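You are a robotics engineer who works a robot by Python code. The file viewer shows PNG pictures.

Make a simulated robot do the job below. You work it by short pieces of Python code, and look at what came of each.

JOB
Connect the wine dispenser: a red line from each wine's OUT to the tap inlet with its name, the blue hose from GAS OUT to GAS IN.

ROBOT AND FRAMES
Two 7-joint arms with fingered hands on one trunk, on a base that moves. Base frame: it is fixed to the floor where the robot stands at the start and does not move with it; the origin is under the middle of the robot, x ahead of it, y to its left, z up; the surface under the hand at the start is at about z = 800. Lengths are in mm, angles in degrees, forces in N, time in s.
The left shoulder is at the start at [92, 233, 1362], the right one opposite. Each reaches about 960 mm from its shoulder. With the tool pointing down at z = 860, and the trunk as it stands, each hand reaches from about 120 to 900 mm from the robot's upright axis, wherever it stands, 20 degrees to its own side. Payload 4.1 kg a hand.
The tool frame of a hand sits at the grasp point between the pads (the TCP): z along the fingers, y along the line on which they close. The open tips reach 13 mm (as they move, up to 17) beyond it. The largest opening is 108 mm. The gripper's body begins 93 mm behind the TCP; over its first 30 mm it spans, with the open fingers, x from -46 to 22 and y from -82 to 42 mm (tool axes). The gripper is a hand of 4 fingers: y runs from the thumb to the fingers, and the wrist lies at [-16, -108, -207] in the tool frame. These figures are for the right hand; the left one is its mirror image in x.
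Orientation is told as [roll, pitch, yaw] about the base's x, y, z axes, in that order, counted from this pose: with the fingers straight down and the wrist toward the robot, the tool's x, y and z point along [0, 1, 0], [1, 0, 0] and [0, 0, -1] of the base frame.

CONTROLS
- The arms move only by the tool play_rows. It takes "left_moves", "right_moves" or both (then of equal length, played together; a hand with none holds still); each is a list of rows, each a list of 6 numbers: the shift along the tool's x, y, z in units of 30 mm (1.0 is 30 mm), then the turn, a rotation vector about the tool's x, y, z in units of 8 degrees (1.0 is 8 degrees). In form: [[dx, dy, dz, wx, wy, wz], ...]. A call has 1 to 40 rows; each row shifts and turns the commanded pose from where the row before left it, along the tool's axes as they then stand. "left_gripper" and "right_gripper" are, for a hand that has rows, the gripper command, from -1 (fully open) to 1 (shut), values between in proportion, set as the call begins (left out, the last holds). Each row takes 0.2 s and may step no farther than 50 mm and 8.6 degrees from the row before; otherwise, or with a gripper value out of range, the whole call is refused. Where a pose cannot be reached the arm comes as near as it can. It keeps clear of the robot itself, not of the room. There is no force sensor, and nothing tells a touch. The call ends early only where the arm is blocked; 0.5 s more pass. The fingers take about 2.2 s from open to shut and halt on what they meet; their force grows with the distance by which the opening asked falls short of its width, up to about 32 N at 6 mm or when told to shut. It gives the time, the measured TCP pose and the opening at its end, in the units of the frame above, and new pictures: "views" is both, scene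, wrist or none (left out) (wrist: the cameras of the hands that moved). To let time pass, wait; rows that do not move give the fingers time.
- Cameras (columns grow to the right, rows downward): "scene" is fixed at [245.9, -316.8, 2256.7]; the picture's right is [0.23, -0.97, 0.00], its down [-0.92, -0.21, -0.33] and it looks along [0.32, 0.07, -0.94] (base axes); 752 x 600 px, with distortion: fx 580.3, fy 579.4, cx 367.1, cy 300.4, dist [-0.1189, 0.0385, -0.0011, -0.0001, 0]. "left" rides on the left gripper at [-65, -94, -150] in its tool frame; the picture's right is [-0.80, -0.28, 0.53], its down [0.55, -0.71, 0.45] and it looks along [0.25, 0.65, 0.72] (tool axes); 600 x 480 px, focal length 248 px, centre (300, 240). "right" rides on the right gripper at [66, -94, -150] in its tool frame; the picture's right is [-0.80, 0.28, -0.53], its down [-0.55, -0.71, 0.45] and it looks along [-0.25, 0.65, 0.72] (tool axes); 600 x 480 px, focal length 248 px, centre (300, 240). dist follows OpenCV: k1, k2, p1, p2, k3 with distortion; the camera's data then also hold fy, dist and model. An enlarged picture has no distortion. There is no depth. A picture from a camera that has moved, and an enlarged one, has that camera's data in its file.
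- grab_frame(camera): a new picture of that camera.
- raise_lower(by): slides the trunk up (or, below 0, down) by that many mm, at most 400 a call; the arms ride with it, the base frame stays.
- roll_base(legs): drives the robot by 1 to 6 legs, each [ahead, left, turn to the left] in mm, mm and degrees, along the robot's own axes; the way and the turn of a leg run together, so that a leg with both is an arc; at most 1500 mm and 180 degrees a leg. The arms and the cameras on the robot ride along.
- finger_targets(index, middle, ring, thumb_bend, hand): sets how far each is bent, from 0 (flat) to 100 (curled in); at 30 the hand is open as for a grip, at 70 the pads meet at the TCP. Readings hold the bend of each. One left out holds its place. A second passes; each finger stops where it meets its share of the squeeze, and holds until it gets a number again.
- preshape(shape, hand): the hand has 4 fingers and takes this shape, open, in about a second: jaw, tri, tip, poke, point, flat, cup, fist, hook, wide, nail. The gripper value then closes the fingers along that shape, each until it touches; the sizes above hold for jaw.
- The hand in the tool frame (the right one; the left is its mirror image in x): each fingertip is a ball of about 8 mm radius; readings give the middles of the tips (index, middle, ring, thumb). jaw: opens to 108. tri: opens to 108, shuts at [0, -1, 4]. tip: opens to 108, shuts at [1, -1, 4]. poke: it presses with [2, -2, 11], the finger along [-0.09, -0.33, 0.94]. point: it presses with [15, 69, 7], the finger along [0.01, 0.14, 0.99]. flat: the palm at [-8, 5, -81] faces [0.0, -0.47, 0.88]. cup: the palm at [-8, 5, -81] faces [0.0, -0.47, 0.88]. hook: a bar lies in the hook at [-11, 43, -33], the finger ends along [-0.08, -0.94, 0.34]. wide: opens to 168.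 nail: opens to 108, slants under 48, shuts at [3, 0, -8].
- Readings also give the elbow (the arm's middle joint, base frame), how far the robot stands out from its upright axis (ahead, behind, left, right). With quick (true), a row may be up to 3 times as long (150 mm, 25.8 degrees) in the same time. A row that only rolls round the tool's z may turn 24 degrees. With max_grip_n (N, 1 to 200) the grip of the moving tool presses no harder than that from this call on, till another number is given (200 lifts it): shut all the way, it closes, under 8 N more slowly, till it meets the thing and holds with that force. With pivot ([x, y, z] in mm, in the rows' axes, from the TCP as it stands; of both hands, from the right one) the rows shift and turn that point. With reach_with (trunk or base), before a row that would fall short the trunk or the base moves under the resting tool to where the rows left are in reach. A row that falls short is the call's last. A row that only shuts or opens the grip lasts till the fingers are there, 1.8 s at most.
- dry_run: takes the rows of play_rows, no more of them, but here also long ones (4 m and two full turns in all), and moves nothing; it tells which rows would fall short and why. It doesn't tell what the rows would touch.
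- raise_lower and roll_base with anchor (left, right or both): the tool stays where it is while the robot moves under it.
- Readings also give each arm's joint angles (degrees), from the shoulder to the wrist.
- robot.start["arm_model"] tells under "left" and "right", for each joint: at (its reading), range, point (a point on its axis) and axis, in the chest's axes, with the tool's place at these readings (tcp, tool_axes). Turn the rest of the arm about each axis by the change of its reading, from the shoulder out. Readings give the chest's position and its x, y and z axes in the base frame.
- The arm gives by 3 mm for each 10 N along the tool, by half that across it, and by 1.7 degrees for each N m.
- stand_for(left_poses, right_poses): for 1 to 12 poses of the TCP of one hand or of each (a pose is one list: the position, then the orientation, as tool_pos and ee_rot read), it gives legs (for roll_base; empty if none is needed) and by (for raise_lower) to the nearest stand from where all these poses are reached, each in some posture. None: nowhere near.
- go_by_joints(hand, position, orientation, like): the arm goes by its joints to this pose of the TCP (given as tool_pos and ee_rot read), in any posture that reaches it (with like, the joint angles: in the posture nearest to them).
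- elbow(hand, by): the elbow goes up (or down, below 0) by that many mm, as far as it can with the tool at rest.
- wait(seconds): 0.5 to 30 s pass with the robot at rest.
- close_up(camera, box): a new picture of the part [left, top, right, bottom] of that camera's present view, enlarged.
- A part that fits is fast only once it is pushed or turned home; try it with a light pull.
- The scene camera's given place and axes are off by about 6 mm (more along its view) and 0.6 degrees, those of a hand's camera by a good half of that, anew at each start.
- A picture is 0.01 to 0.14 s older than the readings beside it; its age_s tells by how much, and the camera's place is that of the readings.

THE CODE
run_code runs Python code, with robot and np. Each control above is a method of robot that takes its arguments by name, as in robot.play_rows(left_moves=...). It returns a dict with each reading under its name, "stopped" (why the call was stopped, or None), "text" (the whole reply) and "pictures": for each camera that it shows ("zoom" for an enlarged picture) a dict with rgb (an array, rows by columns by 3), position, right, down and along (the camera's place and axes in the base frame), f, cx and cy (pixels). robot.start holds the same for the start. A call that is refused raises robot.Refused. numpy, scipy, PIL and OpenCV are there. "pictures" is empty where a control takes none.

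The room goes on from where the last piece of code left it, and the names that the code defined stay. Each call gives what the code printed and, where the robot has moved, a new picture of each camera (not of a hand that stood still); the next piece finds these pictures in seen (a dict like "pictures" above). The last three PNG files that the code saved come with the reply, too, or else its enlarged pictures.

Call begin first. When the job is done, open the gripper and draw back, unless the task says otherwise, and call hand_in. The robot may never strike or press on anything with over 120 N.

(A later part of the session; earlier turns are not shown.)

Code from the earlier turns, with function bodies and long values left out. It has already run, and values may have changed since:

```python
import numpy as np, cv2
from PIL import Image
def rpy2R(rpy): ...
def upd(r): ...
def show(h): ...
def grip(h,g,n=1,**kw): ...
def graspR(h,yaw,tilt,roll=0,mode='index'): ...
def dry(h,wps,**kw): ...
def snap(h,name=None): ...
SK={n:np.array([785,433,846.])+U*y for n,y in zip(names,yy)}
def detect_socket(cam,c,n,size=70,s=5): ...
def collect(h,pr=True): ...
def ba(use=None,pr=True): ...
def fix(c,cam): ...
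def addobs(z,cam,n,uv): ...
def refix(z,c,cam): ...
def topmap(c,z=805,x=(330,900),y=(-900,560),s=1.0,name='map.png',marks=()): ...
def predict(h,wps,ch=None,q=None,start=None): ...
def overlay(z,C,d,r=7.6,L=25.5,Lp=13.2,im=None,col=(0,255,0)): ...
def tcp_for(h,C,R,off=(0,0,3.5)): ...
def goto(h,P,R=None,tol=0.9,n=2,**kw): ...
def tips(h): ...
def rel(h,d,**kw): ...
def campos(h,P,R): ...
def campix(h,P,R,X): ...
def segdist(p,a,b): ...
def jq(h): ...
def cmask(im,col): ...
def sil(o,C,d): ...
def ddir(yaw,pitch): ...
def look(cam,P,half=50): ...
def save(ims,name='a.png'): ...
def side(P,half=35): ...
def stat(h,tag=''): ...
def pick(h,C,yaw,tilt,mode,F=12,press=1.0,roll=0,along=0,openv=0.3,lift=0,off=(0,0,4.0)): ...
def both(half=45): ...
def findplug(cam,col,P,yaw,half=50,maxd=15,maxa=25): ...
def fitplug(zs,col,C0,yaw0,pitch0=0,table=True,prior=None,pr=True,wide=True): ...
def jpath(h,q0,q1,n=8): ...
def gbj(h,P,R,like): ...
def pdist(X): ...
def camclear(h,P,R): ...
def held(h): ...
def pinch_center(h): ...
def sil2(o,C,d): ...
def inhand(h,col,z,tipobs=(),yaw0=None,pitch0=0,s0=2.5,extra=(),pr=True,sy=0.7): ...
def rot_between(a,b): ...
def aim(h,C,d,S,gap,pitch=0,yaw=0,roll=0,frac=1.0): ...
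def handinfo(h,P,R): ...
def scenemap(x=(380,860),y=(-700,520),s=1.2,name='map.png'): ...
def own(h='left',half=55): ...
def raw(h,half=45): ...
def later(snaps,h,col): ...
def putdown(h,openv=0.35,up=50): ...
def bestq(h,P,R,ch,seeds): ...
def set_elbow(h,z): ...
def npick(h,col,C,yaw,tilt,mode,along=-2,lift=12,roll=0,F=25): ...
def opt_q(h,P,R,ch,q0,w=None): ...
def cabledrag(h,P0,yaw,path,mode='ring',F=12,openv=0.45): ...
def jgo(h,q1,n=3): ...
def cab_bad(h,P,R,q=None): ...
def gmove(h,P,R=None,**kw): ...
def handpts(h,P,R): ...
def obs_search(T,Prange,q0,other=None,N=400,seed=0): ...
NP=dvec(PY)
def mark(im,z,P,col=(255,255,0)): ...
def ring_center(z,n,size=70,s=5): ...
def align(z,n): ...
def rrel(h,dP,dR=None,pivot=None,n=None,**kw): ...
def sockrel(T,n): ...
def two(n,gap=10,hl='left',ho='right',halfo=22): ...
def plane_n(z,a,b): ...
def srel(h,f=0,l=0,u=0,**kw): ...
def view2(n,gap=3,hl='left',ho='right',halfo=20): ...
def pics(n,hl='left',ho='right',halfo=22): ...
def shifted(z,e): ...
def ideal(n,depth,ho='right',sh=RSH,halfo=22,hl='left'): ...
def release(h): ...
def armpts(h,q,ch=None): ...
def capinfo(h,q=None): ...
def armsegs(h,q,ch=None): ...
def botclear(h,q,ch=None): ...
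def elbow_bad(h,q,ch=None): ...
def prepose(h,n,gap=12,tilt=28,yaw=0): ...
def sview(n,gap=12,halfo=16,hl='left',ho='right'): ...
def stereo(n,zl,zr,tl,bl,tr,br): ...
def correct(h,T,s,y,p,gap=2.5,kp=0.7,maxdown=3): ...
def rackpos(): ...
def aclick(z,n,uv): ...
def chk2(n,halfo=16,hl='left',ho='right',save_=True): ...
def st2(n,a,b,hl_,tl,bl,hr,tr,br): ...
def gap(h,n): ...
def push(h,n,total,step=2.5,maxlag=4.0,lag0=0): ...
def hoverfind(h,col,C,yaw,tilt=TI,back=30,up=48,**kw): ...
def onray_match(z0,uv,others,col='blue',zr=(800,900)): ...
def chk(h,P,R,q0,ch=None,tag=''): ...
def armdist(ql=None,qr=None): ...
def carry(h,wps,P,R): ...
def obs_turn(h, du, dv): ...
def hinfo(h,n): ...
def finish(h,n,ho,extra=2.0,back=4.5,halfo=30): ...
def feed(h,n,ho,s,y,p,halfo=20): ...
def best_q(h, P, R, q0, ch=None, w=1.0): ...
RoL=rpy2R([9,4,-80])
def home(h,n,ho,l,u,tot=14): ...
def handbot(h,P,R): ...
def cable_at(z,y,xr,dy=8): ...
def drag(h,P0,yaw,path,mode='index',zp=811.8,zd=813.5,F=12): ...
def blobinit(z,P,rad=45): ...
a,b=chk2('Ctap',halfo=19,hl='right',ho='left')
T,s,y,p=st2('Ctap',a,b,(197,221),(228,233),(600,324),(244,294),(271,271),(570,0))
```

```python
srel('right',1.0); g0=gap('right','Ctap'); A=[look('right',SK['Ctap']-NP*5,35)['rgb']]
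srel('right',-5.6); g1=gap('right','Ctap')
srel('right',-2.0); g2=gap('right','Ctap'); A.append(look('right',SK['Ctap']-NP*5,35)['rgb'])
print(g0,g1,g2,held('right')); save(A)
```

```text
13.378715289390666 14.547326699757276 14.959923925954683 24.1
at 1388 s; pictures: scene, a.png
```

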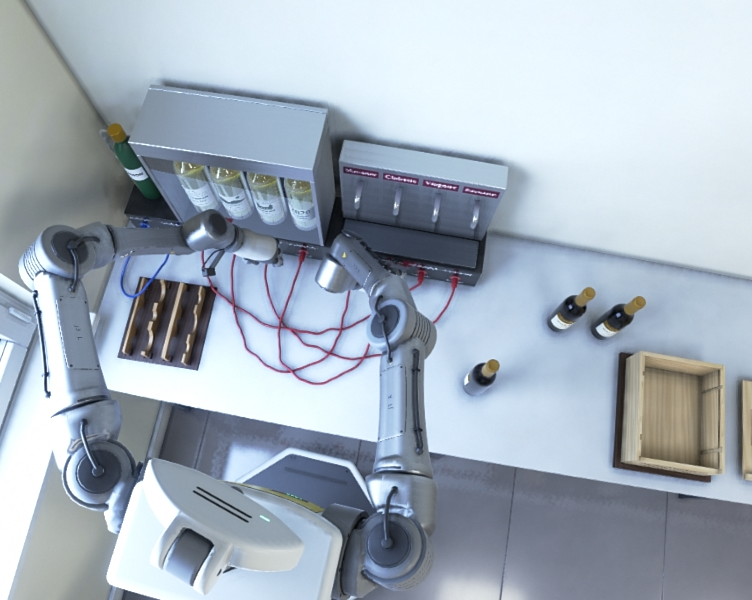

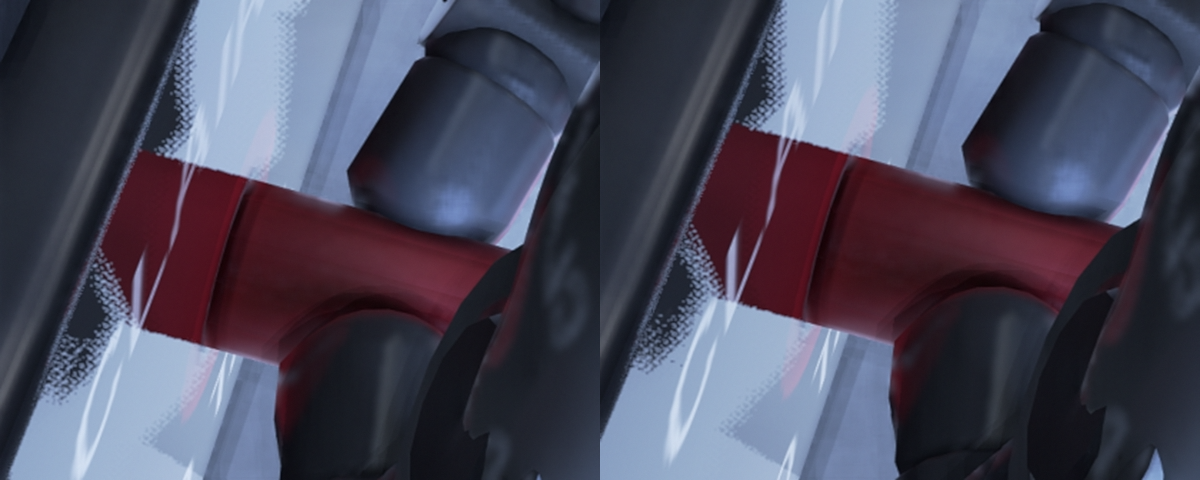

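```python
srel('right',2.5); release('right')
gmove('right',(660,-270,980),graspR('right',-25,26))
gmove('right',(640,-330,1100),graspR('right',-25,22))
gmove('left',(735,-10,915),RoL)
ims=[look('left',SK[n]-NP*10,26)['rgb'] for n in ['Mtap','Ctap','Vtap','Rtap']]
Image.fromarray(np.vstack([np.hstack(ims[:2]),np.hstack(ims[2:])])).save('a.png')
```

```text
right at [ 660.7 -269.4  980.1] err [0.7 0.6 0.1] w 36.3 q [  94.   22. -112.   80.  -93.   94.   19.] elb [546.8, -379.7, 1368.7] bot 243 t 1396.7
right at [ 638.9 -328.7 1098.3] err [-1.1  1.3 -1.7] w 36.3 q [ 104.   39. -109.   96.  -88.   99.   14.] elb [521.2, -463.8, 1463.0] bot 201 t 1398.8
left at [734.4  -8.7 913.4] err [-0.6  1.3 -1.6] w 31.7 q [  85.   46. -126.   82.  -10.   14.   80.] elb [506.2, 253.1, 1349.9] bot 510 t 1400.4
at 1400 s; pictures: scene, right, left, a.png
```

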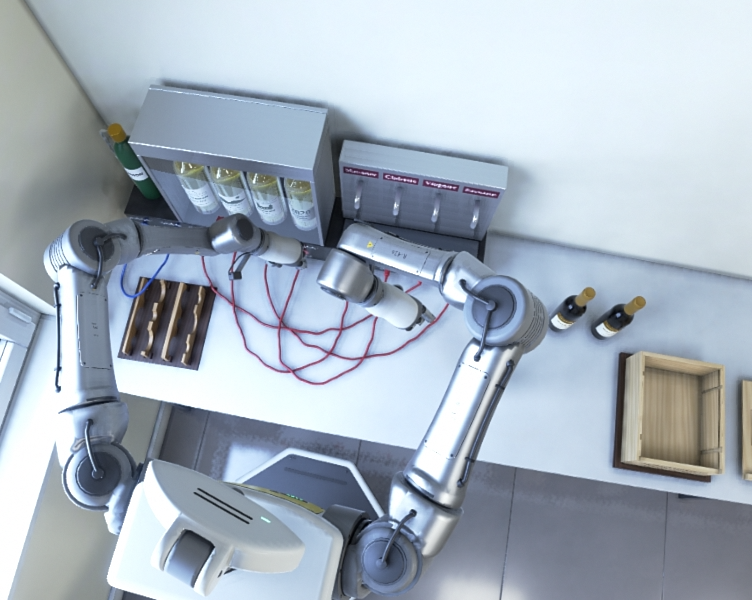

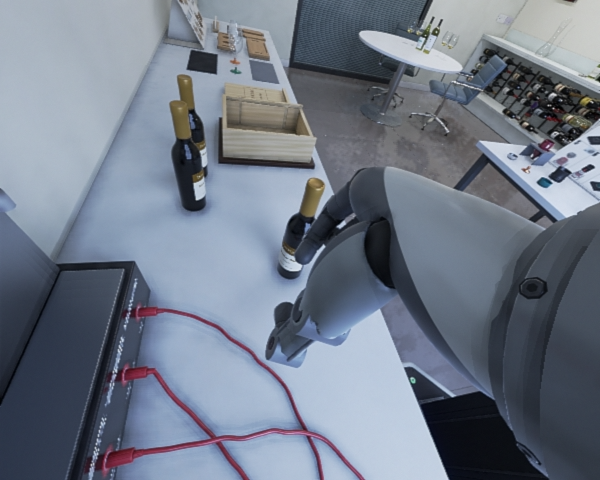

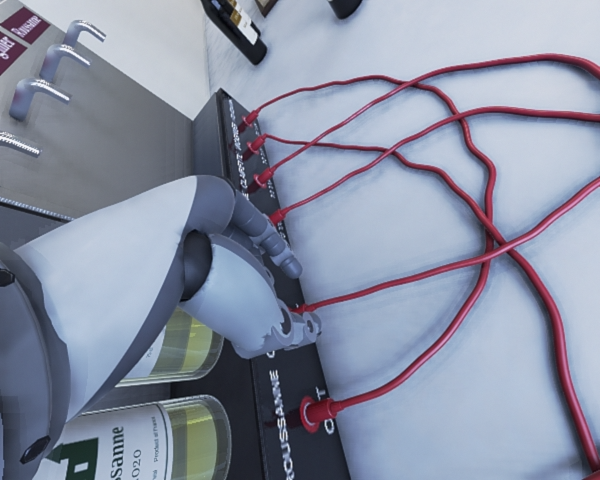

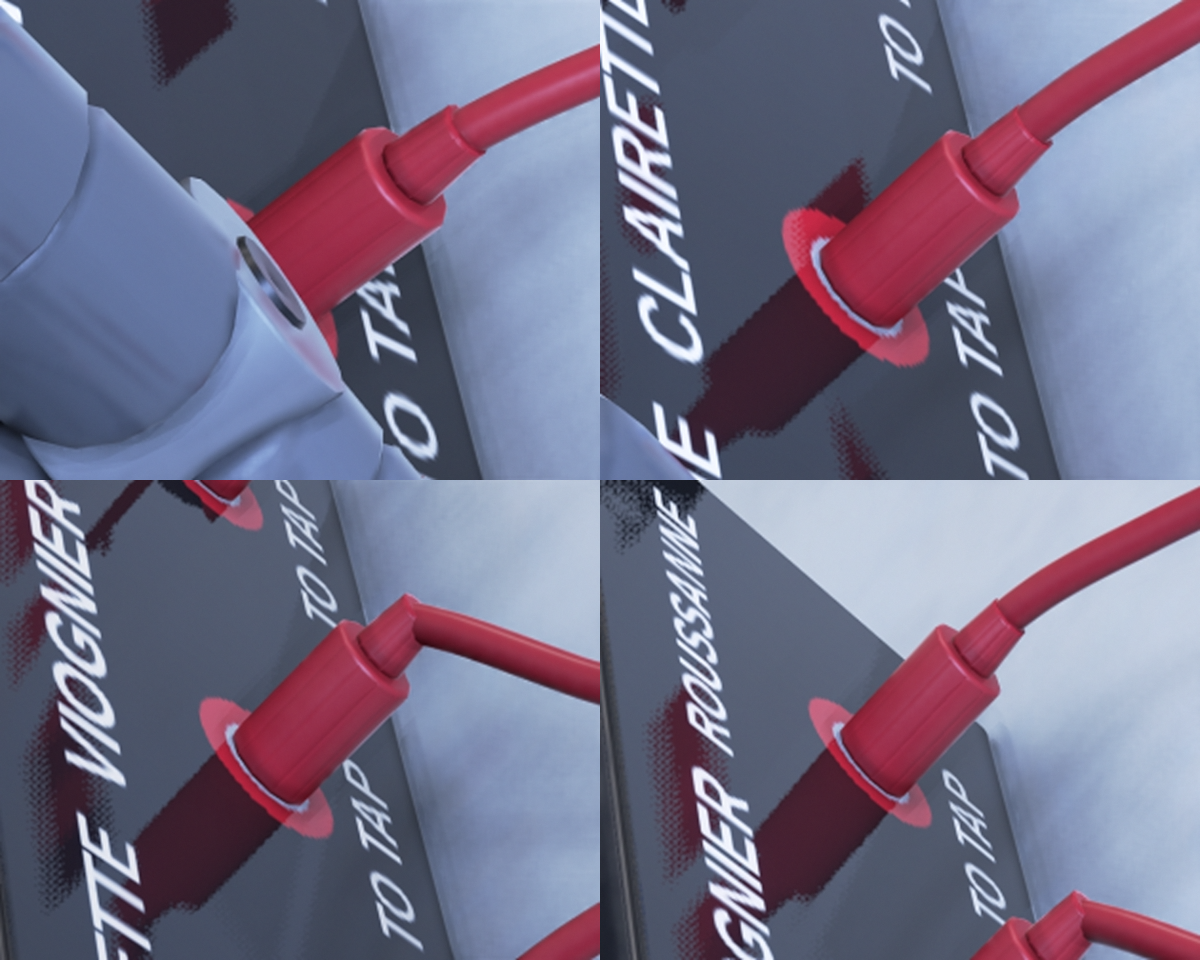

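```python
gmove('left',(715,110,930),RoL)
ims=[look('left',SK[n]-NP*10,26)['rgb'] for n in ['Mtap']]
gmove('left',(690,190,1030),RoL)
ims+=[look('left',SK[n]-NP*10,26)['rgb'] for n in ['Cout','Rout','Mout','Vout','gasin','gasout']]
ims+=[look('left',SK['Mtap']-NP*10,26)['rgb']]
ims=[cv2.resize(i,(400,320)) for i in ims]
Image.fromarray(np.vstack([np.hstack(ims[:4]),np.hstack(ims[4:])])).save('a.png')
predict('right',[((600,-480,1200),graspR('right',-25,15)),((560,-620,1200),graspR('right',-25,10))])
```

```text
left at [714.7 110.2 931. ] err [-0.3  0.2  1. ] w 31.7 q [  82.   60. -124.   85.  -12.   22.   73.] elb [456.7, 332.8, 1361.5] bot 618 t 1403.2
left at [ 690.3  190.5 1029.1] err [ 0.3  0.5 -0.9] w 31.7 q [  92.   74. -129.   90.  -17.   32.   75.] elb [392.8, 381.2, 1435.9] bot 696 t 1405.6
  pred [ 600. -480. 1200.] e 0.000 q [ 112.   67. -111.  107.  -87.  102.   -7.] elb [ 419. -609. 1527.] wr [ 583. -353. 1396.]
  pred [ 560. -620. 1200.] e 0.000 q [ 113.   87. -116.  108.  -96.  102.  -27.] elb [ 314. -696. 1511.] wr [ 559. -500. 1401.]
at 1406 s; pictures: scene, left, a.png
```

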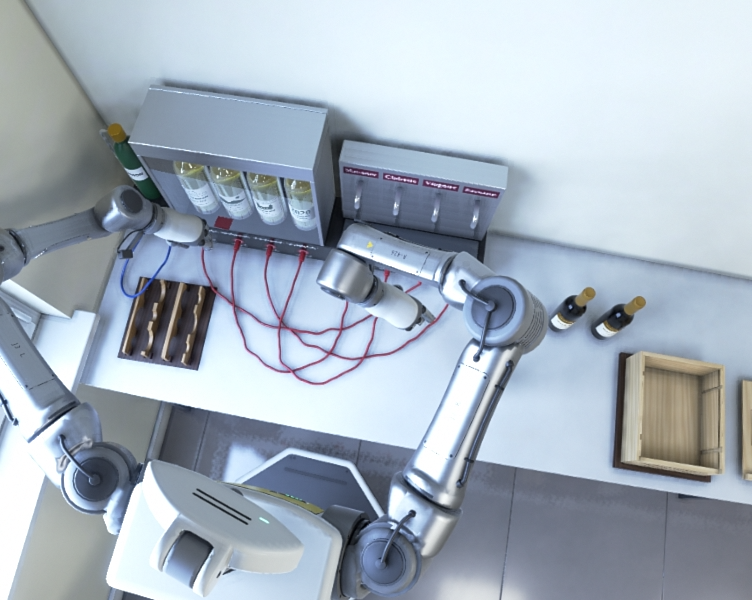

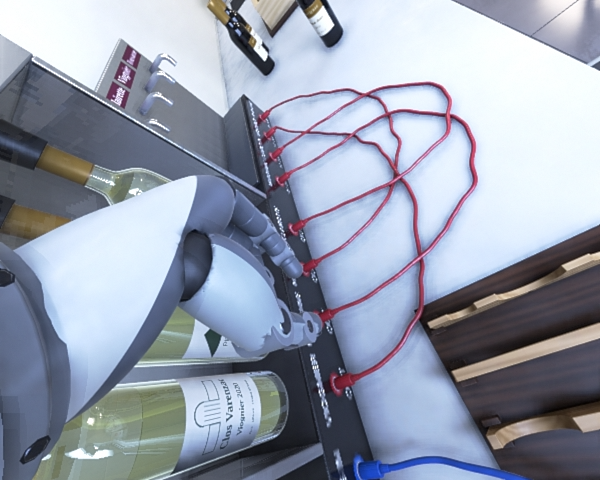

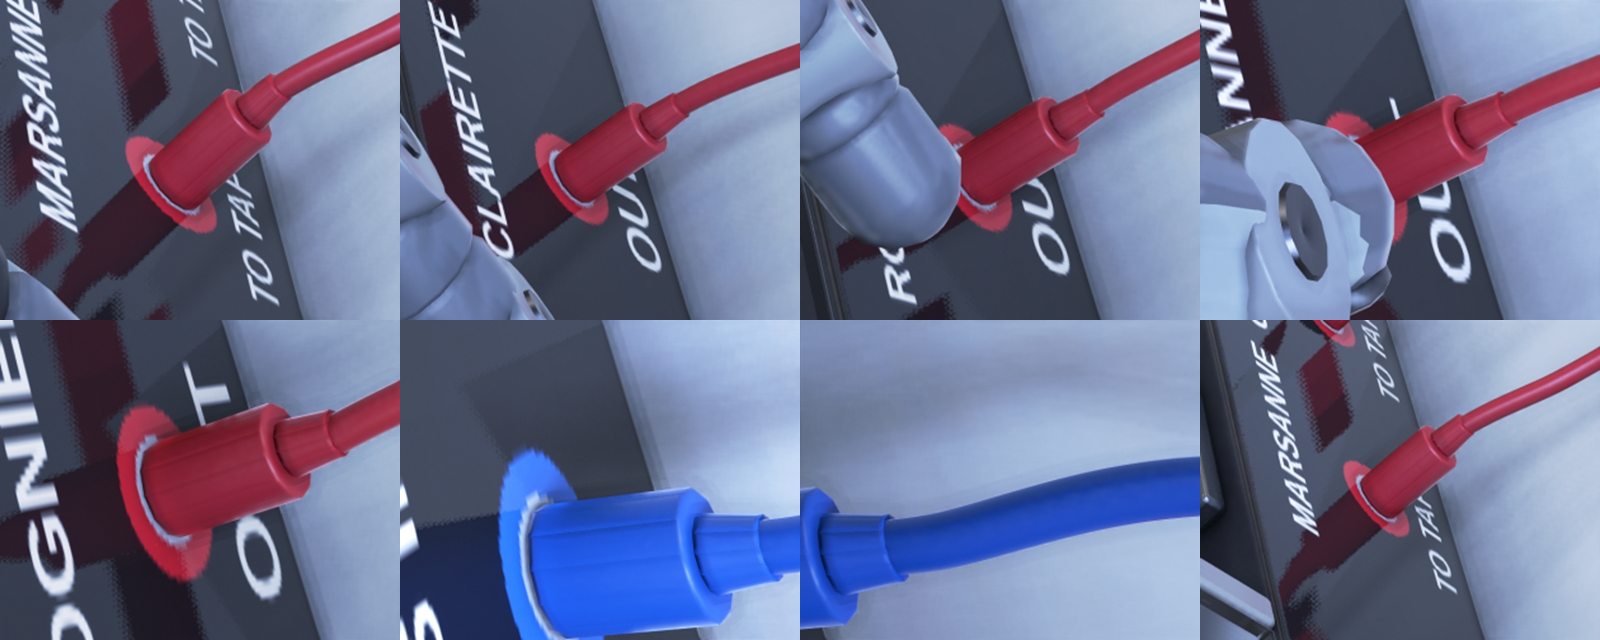

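```python
gmove('right',(630,-380,1200),graspR('right',-25,18))
gmove('right',(580,-620,1210),graspR('right',-25,10))
z=scenemap(x=(420,900),y=(-560,500),s=1.5,name='m1.png')
gmove('left',(560,90,1120),rpy2R([3,0,-72]))
z=scenemap(x=(400,900),y=(40,520),s=2.0,name='m2.png')
```

```text
right at [ 632.  -382.2 1198.6] err [ 2.  -2.2 -1.4] w 36.3 q [ 113.   51. -109.  100.  -82.  102.    2.] elb [471.8, -525.9, 1531.4] bot 210 t 1407.6
right at [ 578.6 -620.9 1211.6] err [-1.4 -0.9  1.6] w 36.3 q [ 116.   85. -118.  105.  -94.  101.  -29.] elb [320.5, -692.5, 1521.4] bot 183 t 1412.1
left at [ 561.4   89.1 1118.9] err [ 1.4 -0.9 -1.1] w 31.7 q [ 103.   86. -125.  118.  -47.   26.  121.] elb [324.0, 411.7, 1482.6] bot 602 t 1415.9
at 1416 s; pictures: scene, right, left, m1.png, m2.png
```

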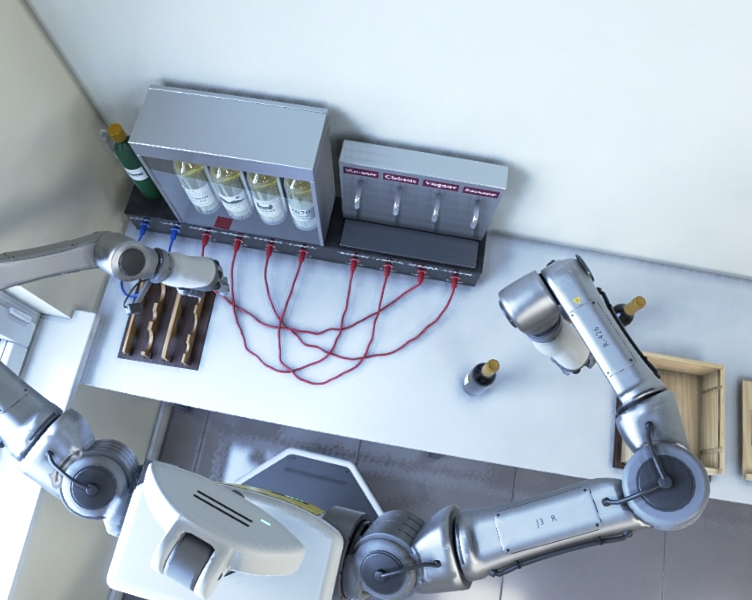

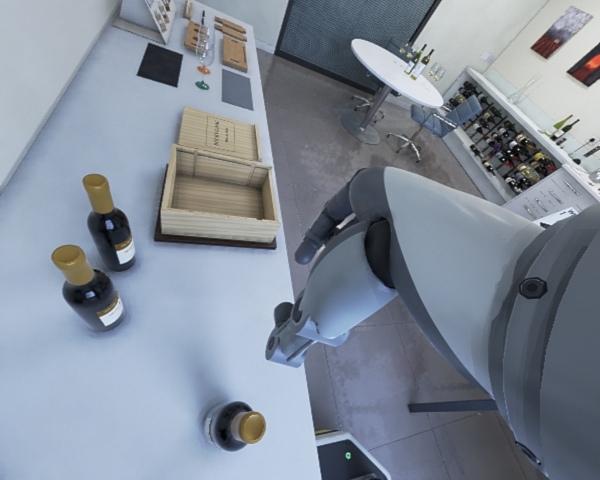

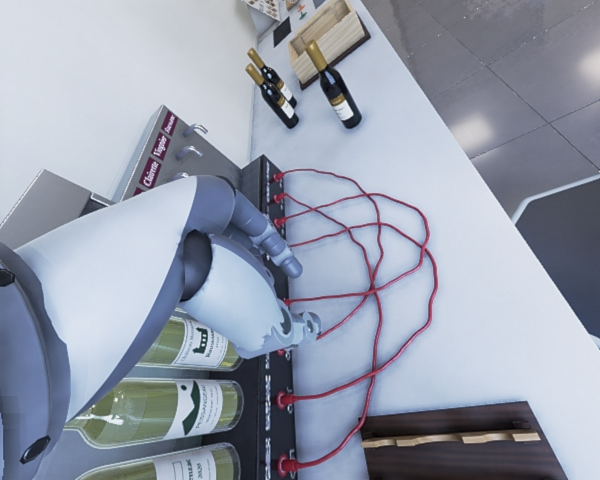

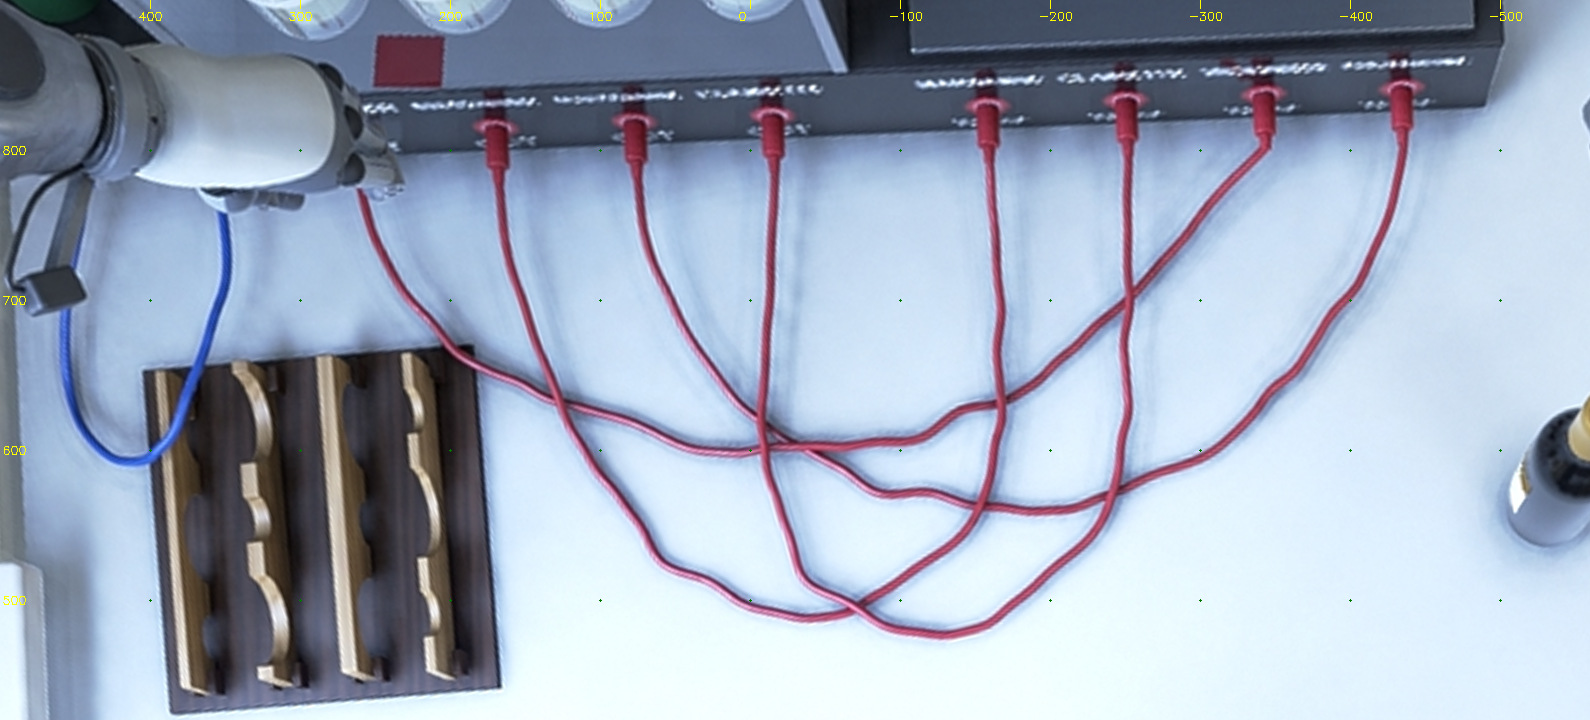

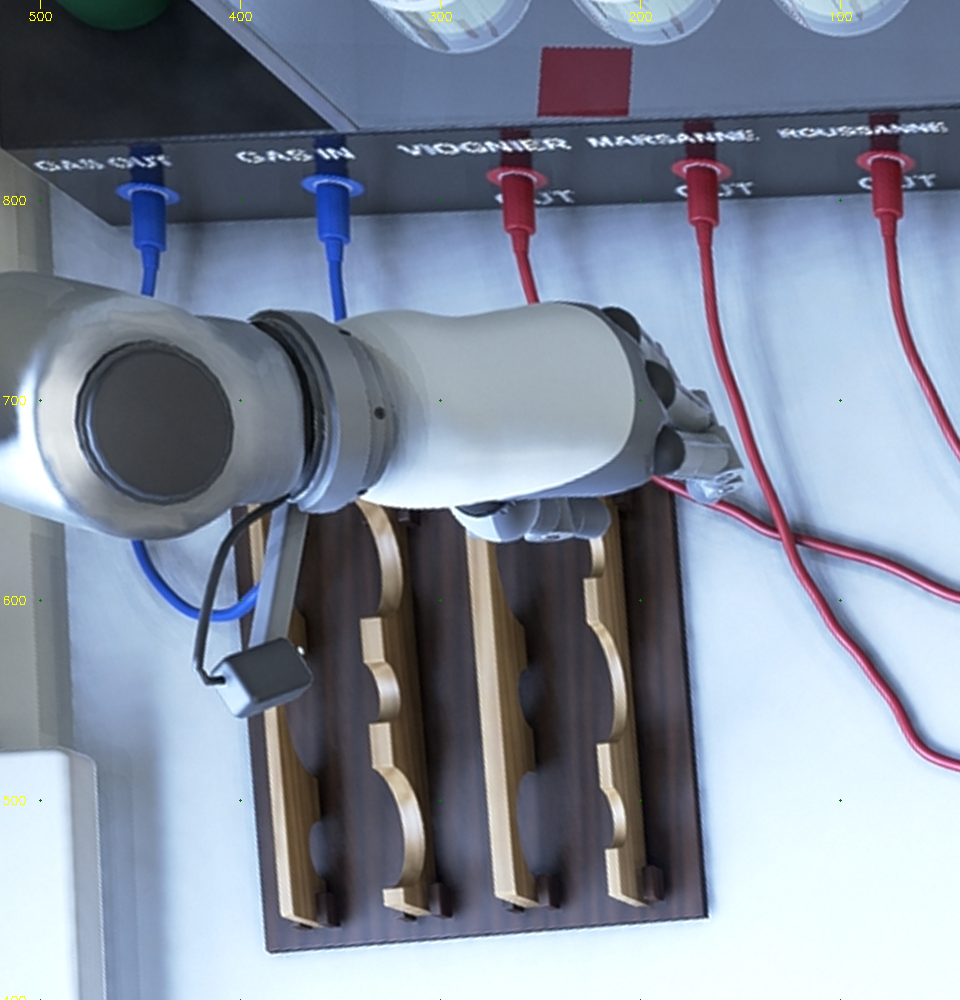

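```python
a1=look('left',(497,-70,808),45)['rgb']; a2=look('left',(603,-25,808),45)['rgb']
Image.fromarray(np.hstack([a1,a2])).save('a.png')
upd(robot.preshape(shape='jaw',hand='left')); upd(robot.preshape(shape='jaw',hand='right'))
grip('left',-1.0,n=3); grip('right',-1.0,n=3)
upd(robot.wait(seconds=5))
s0=robot.start['pictures']['scene']['rgb'] if 'pictures' in robot.start else robot.start['scene']['rgb']
s1=snap('scene')['rgb']
Image.fromarray(np.hstack([s0,s1])).save('b.png')
show('left');show('right')
```

```text
left pos [561.7, 89.4, 1118.6] rot [2.9, -0.1, -72.0] w 104.3 q [103.0, 86.0, -124.6, 118.1, -46.5, 25.7, 120.5] stopped None
right pos [578.3, -620.8, 1209.9] rot [9.9, 0.0, -115.1] w 106.1 q [115.5, 85.0, -118.1, 105.2, -94.4, 101.1, -28.6] stopped None
at 1425 s; pictures: scene, right, left, a.png, b.png
```

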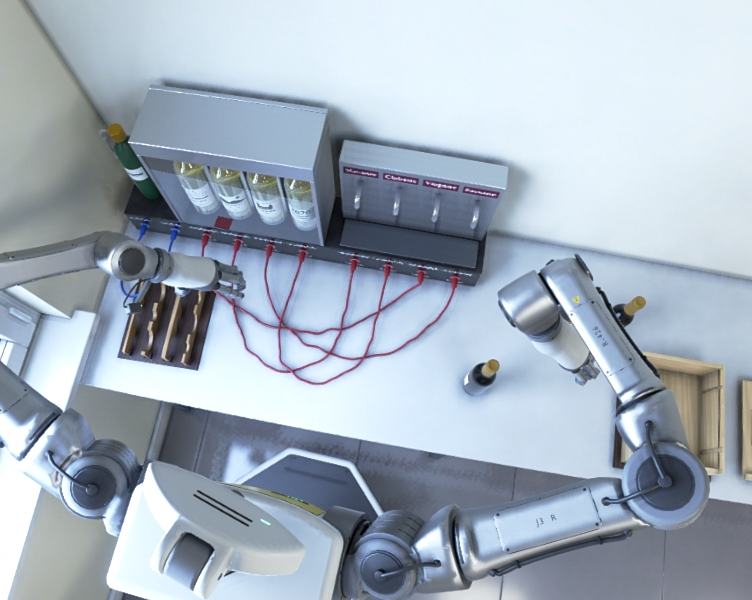

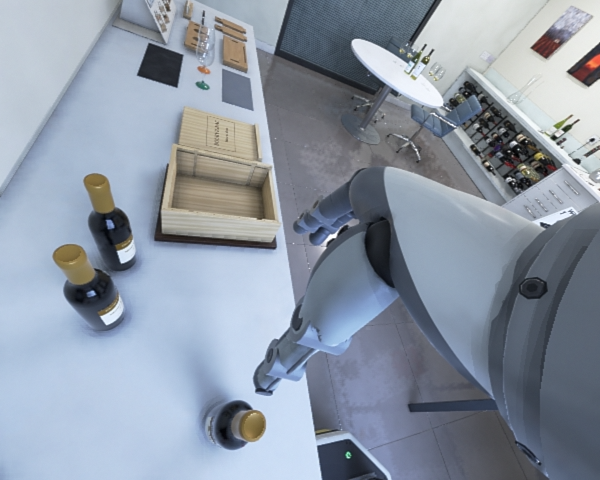

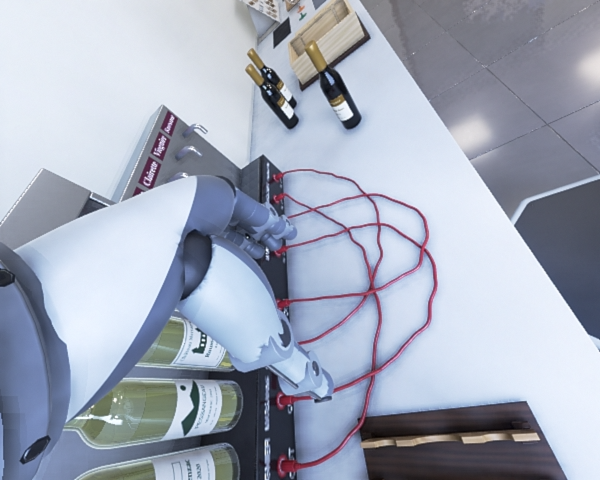

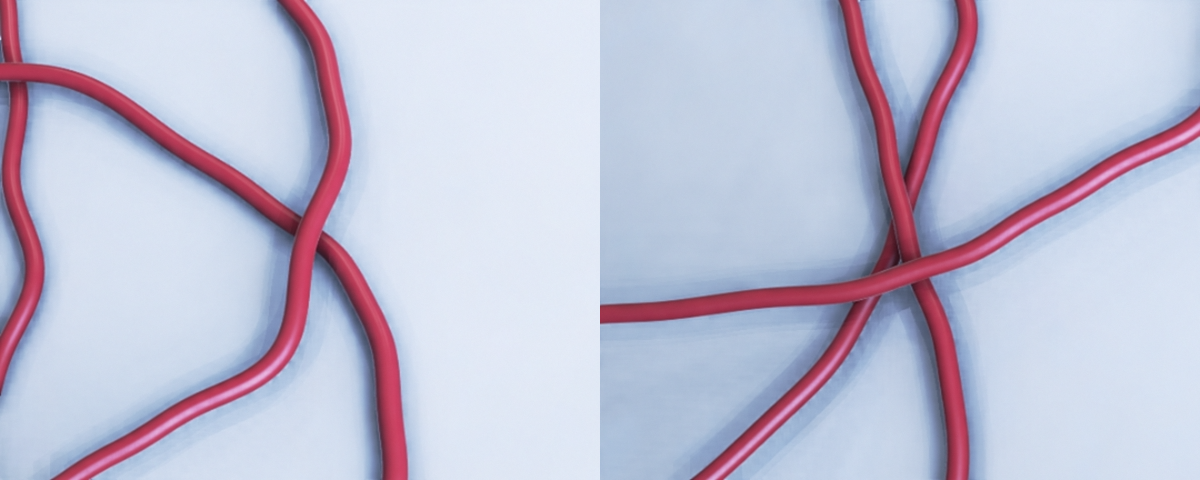

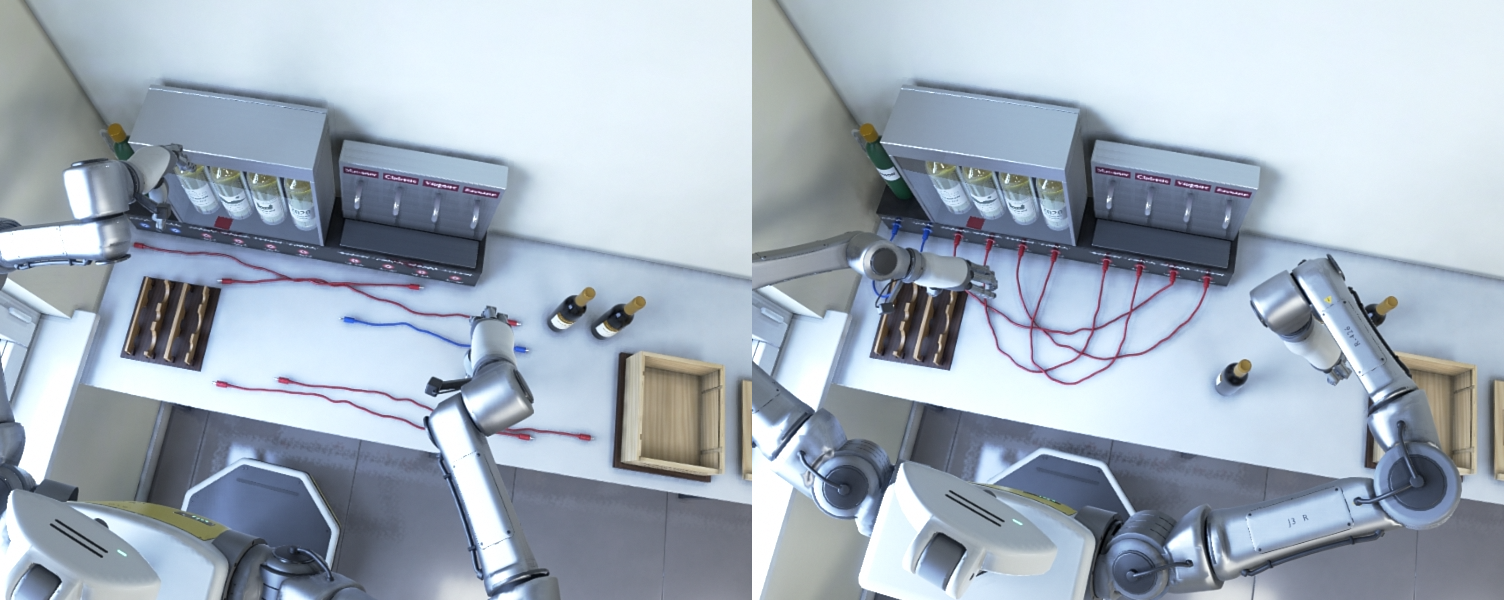

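Request:
hand_in()

```text
Handed in.
```

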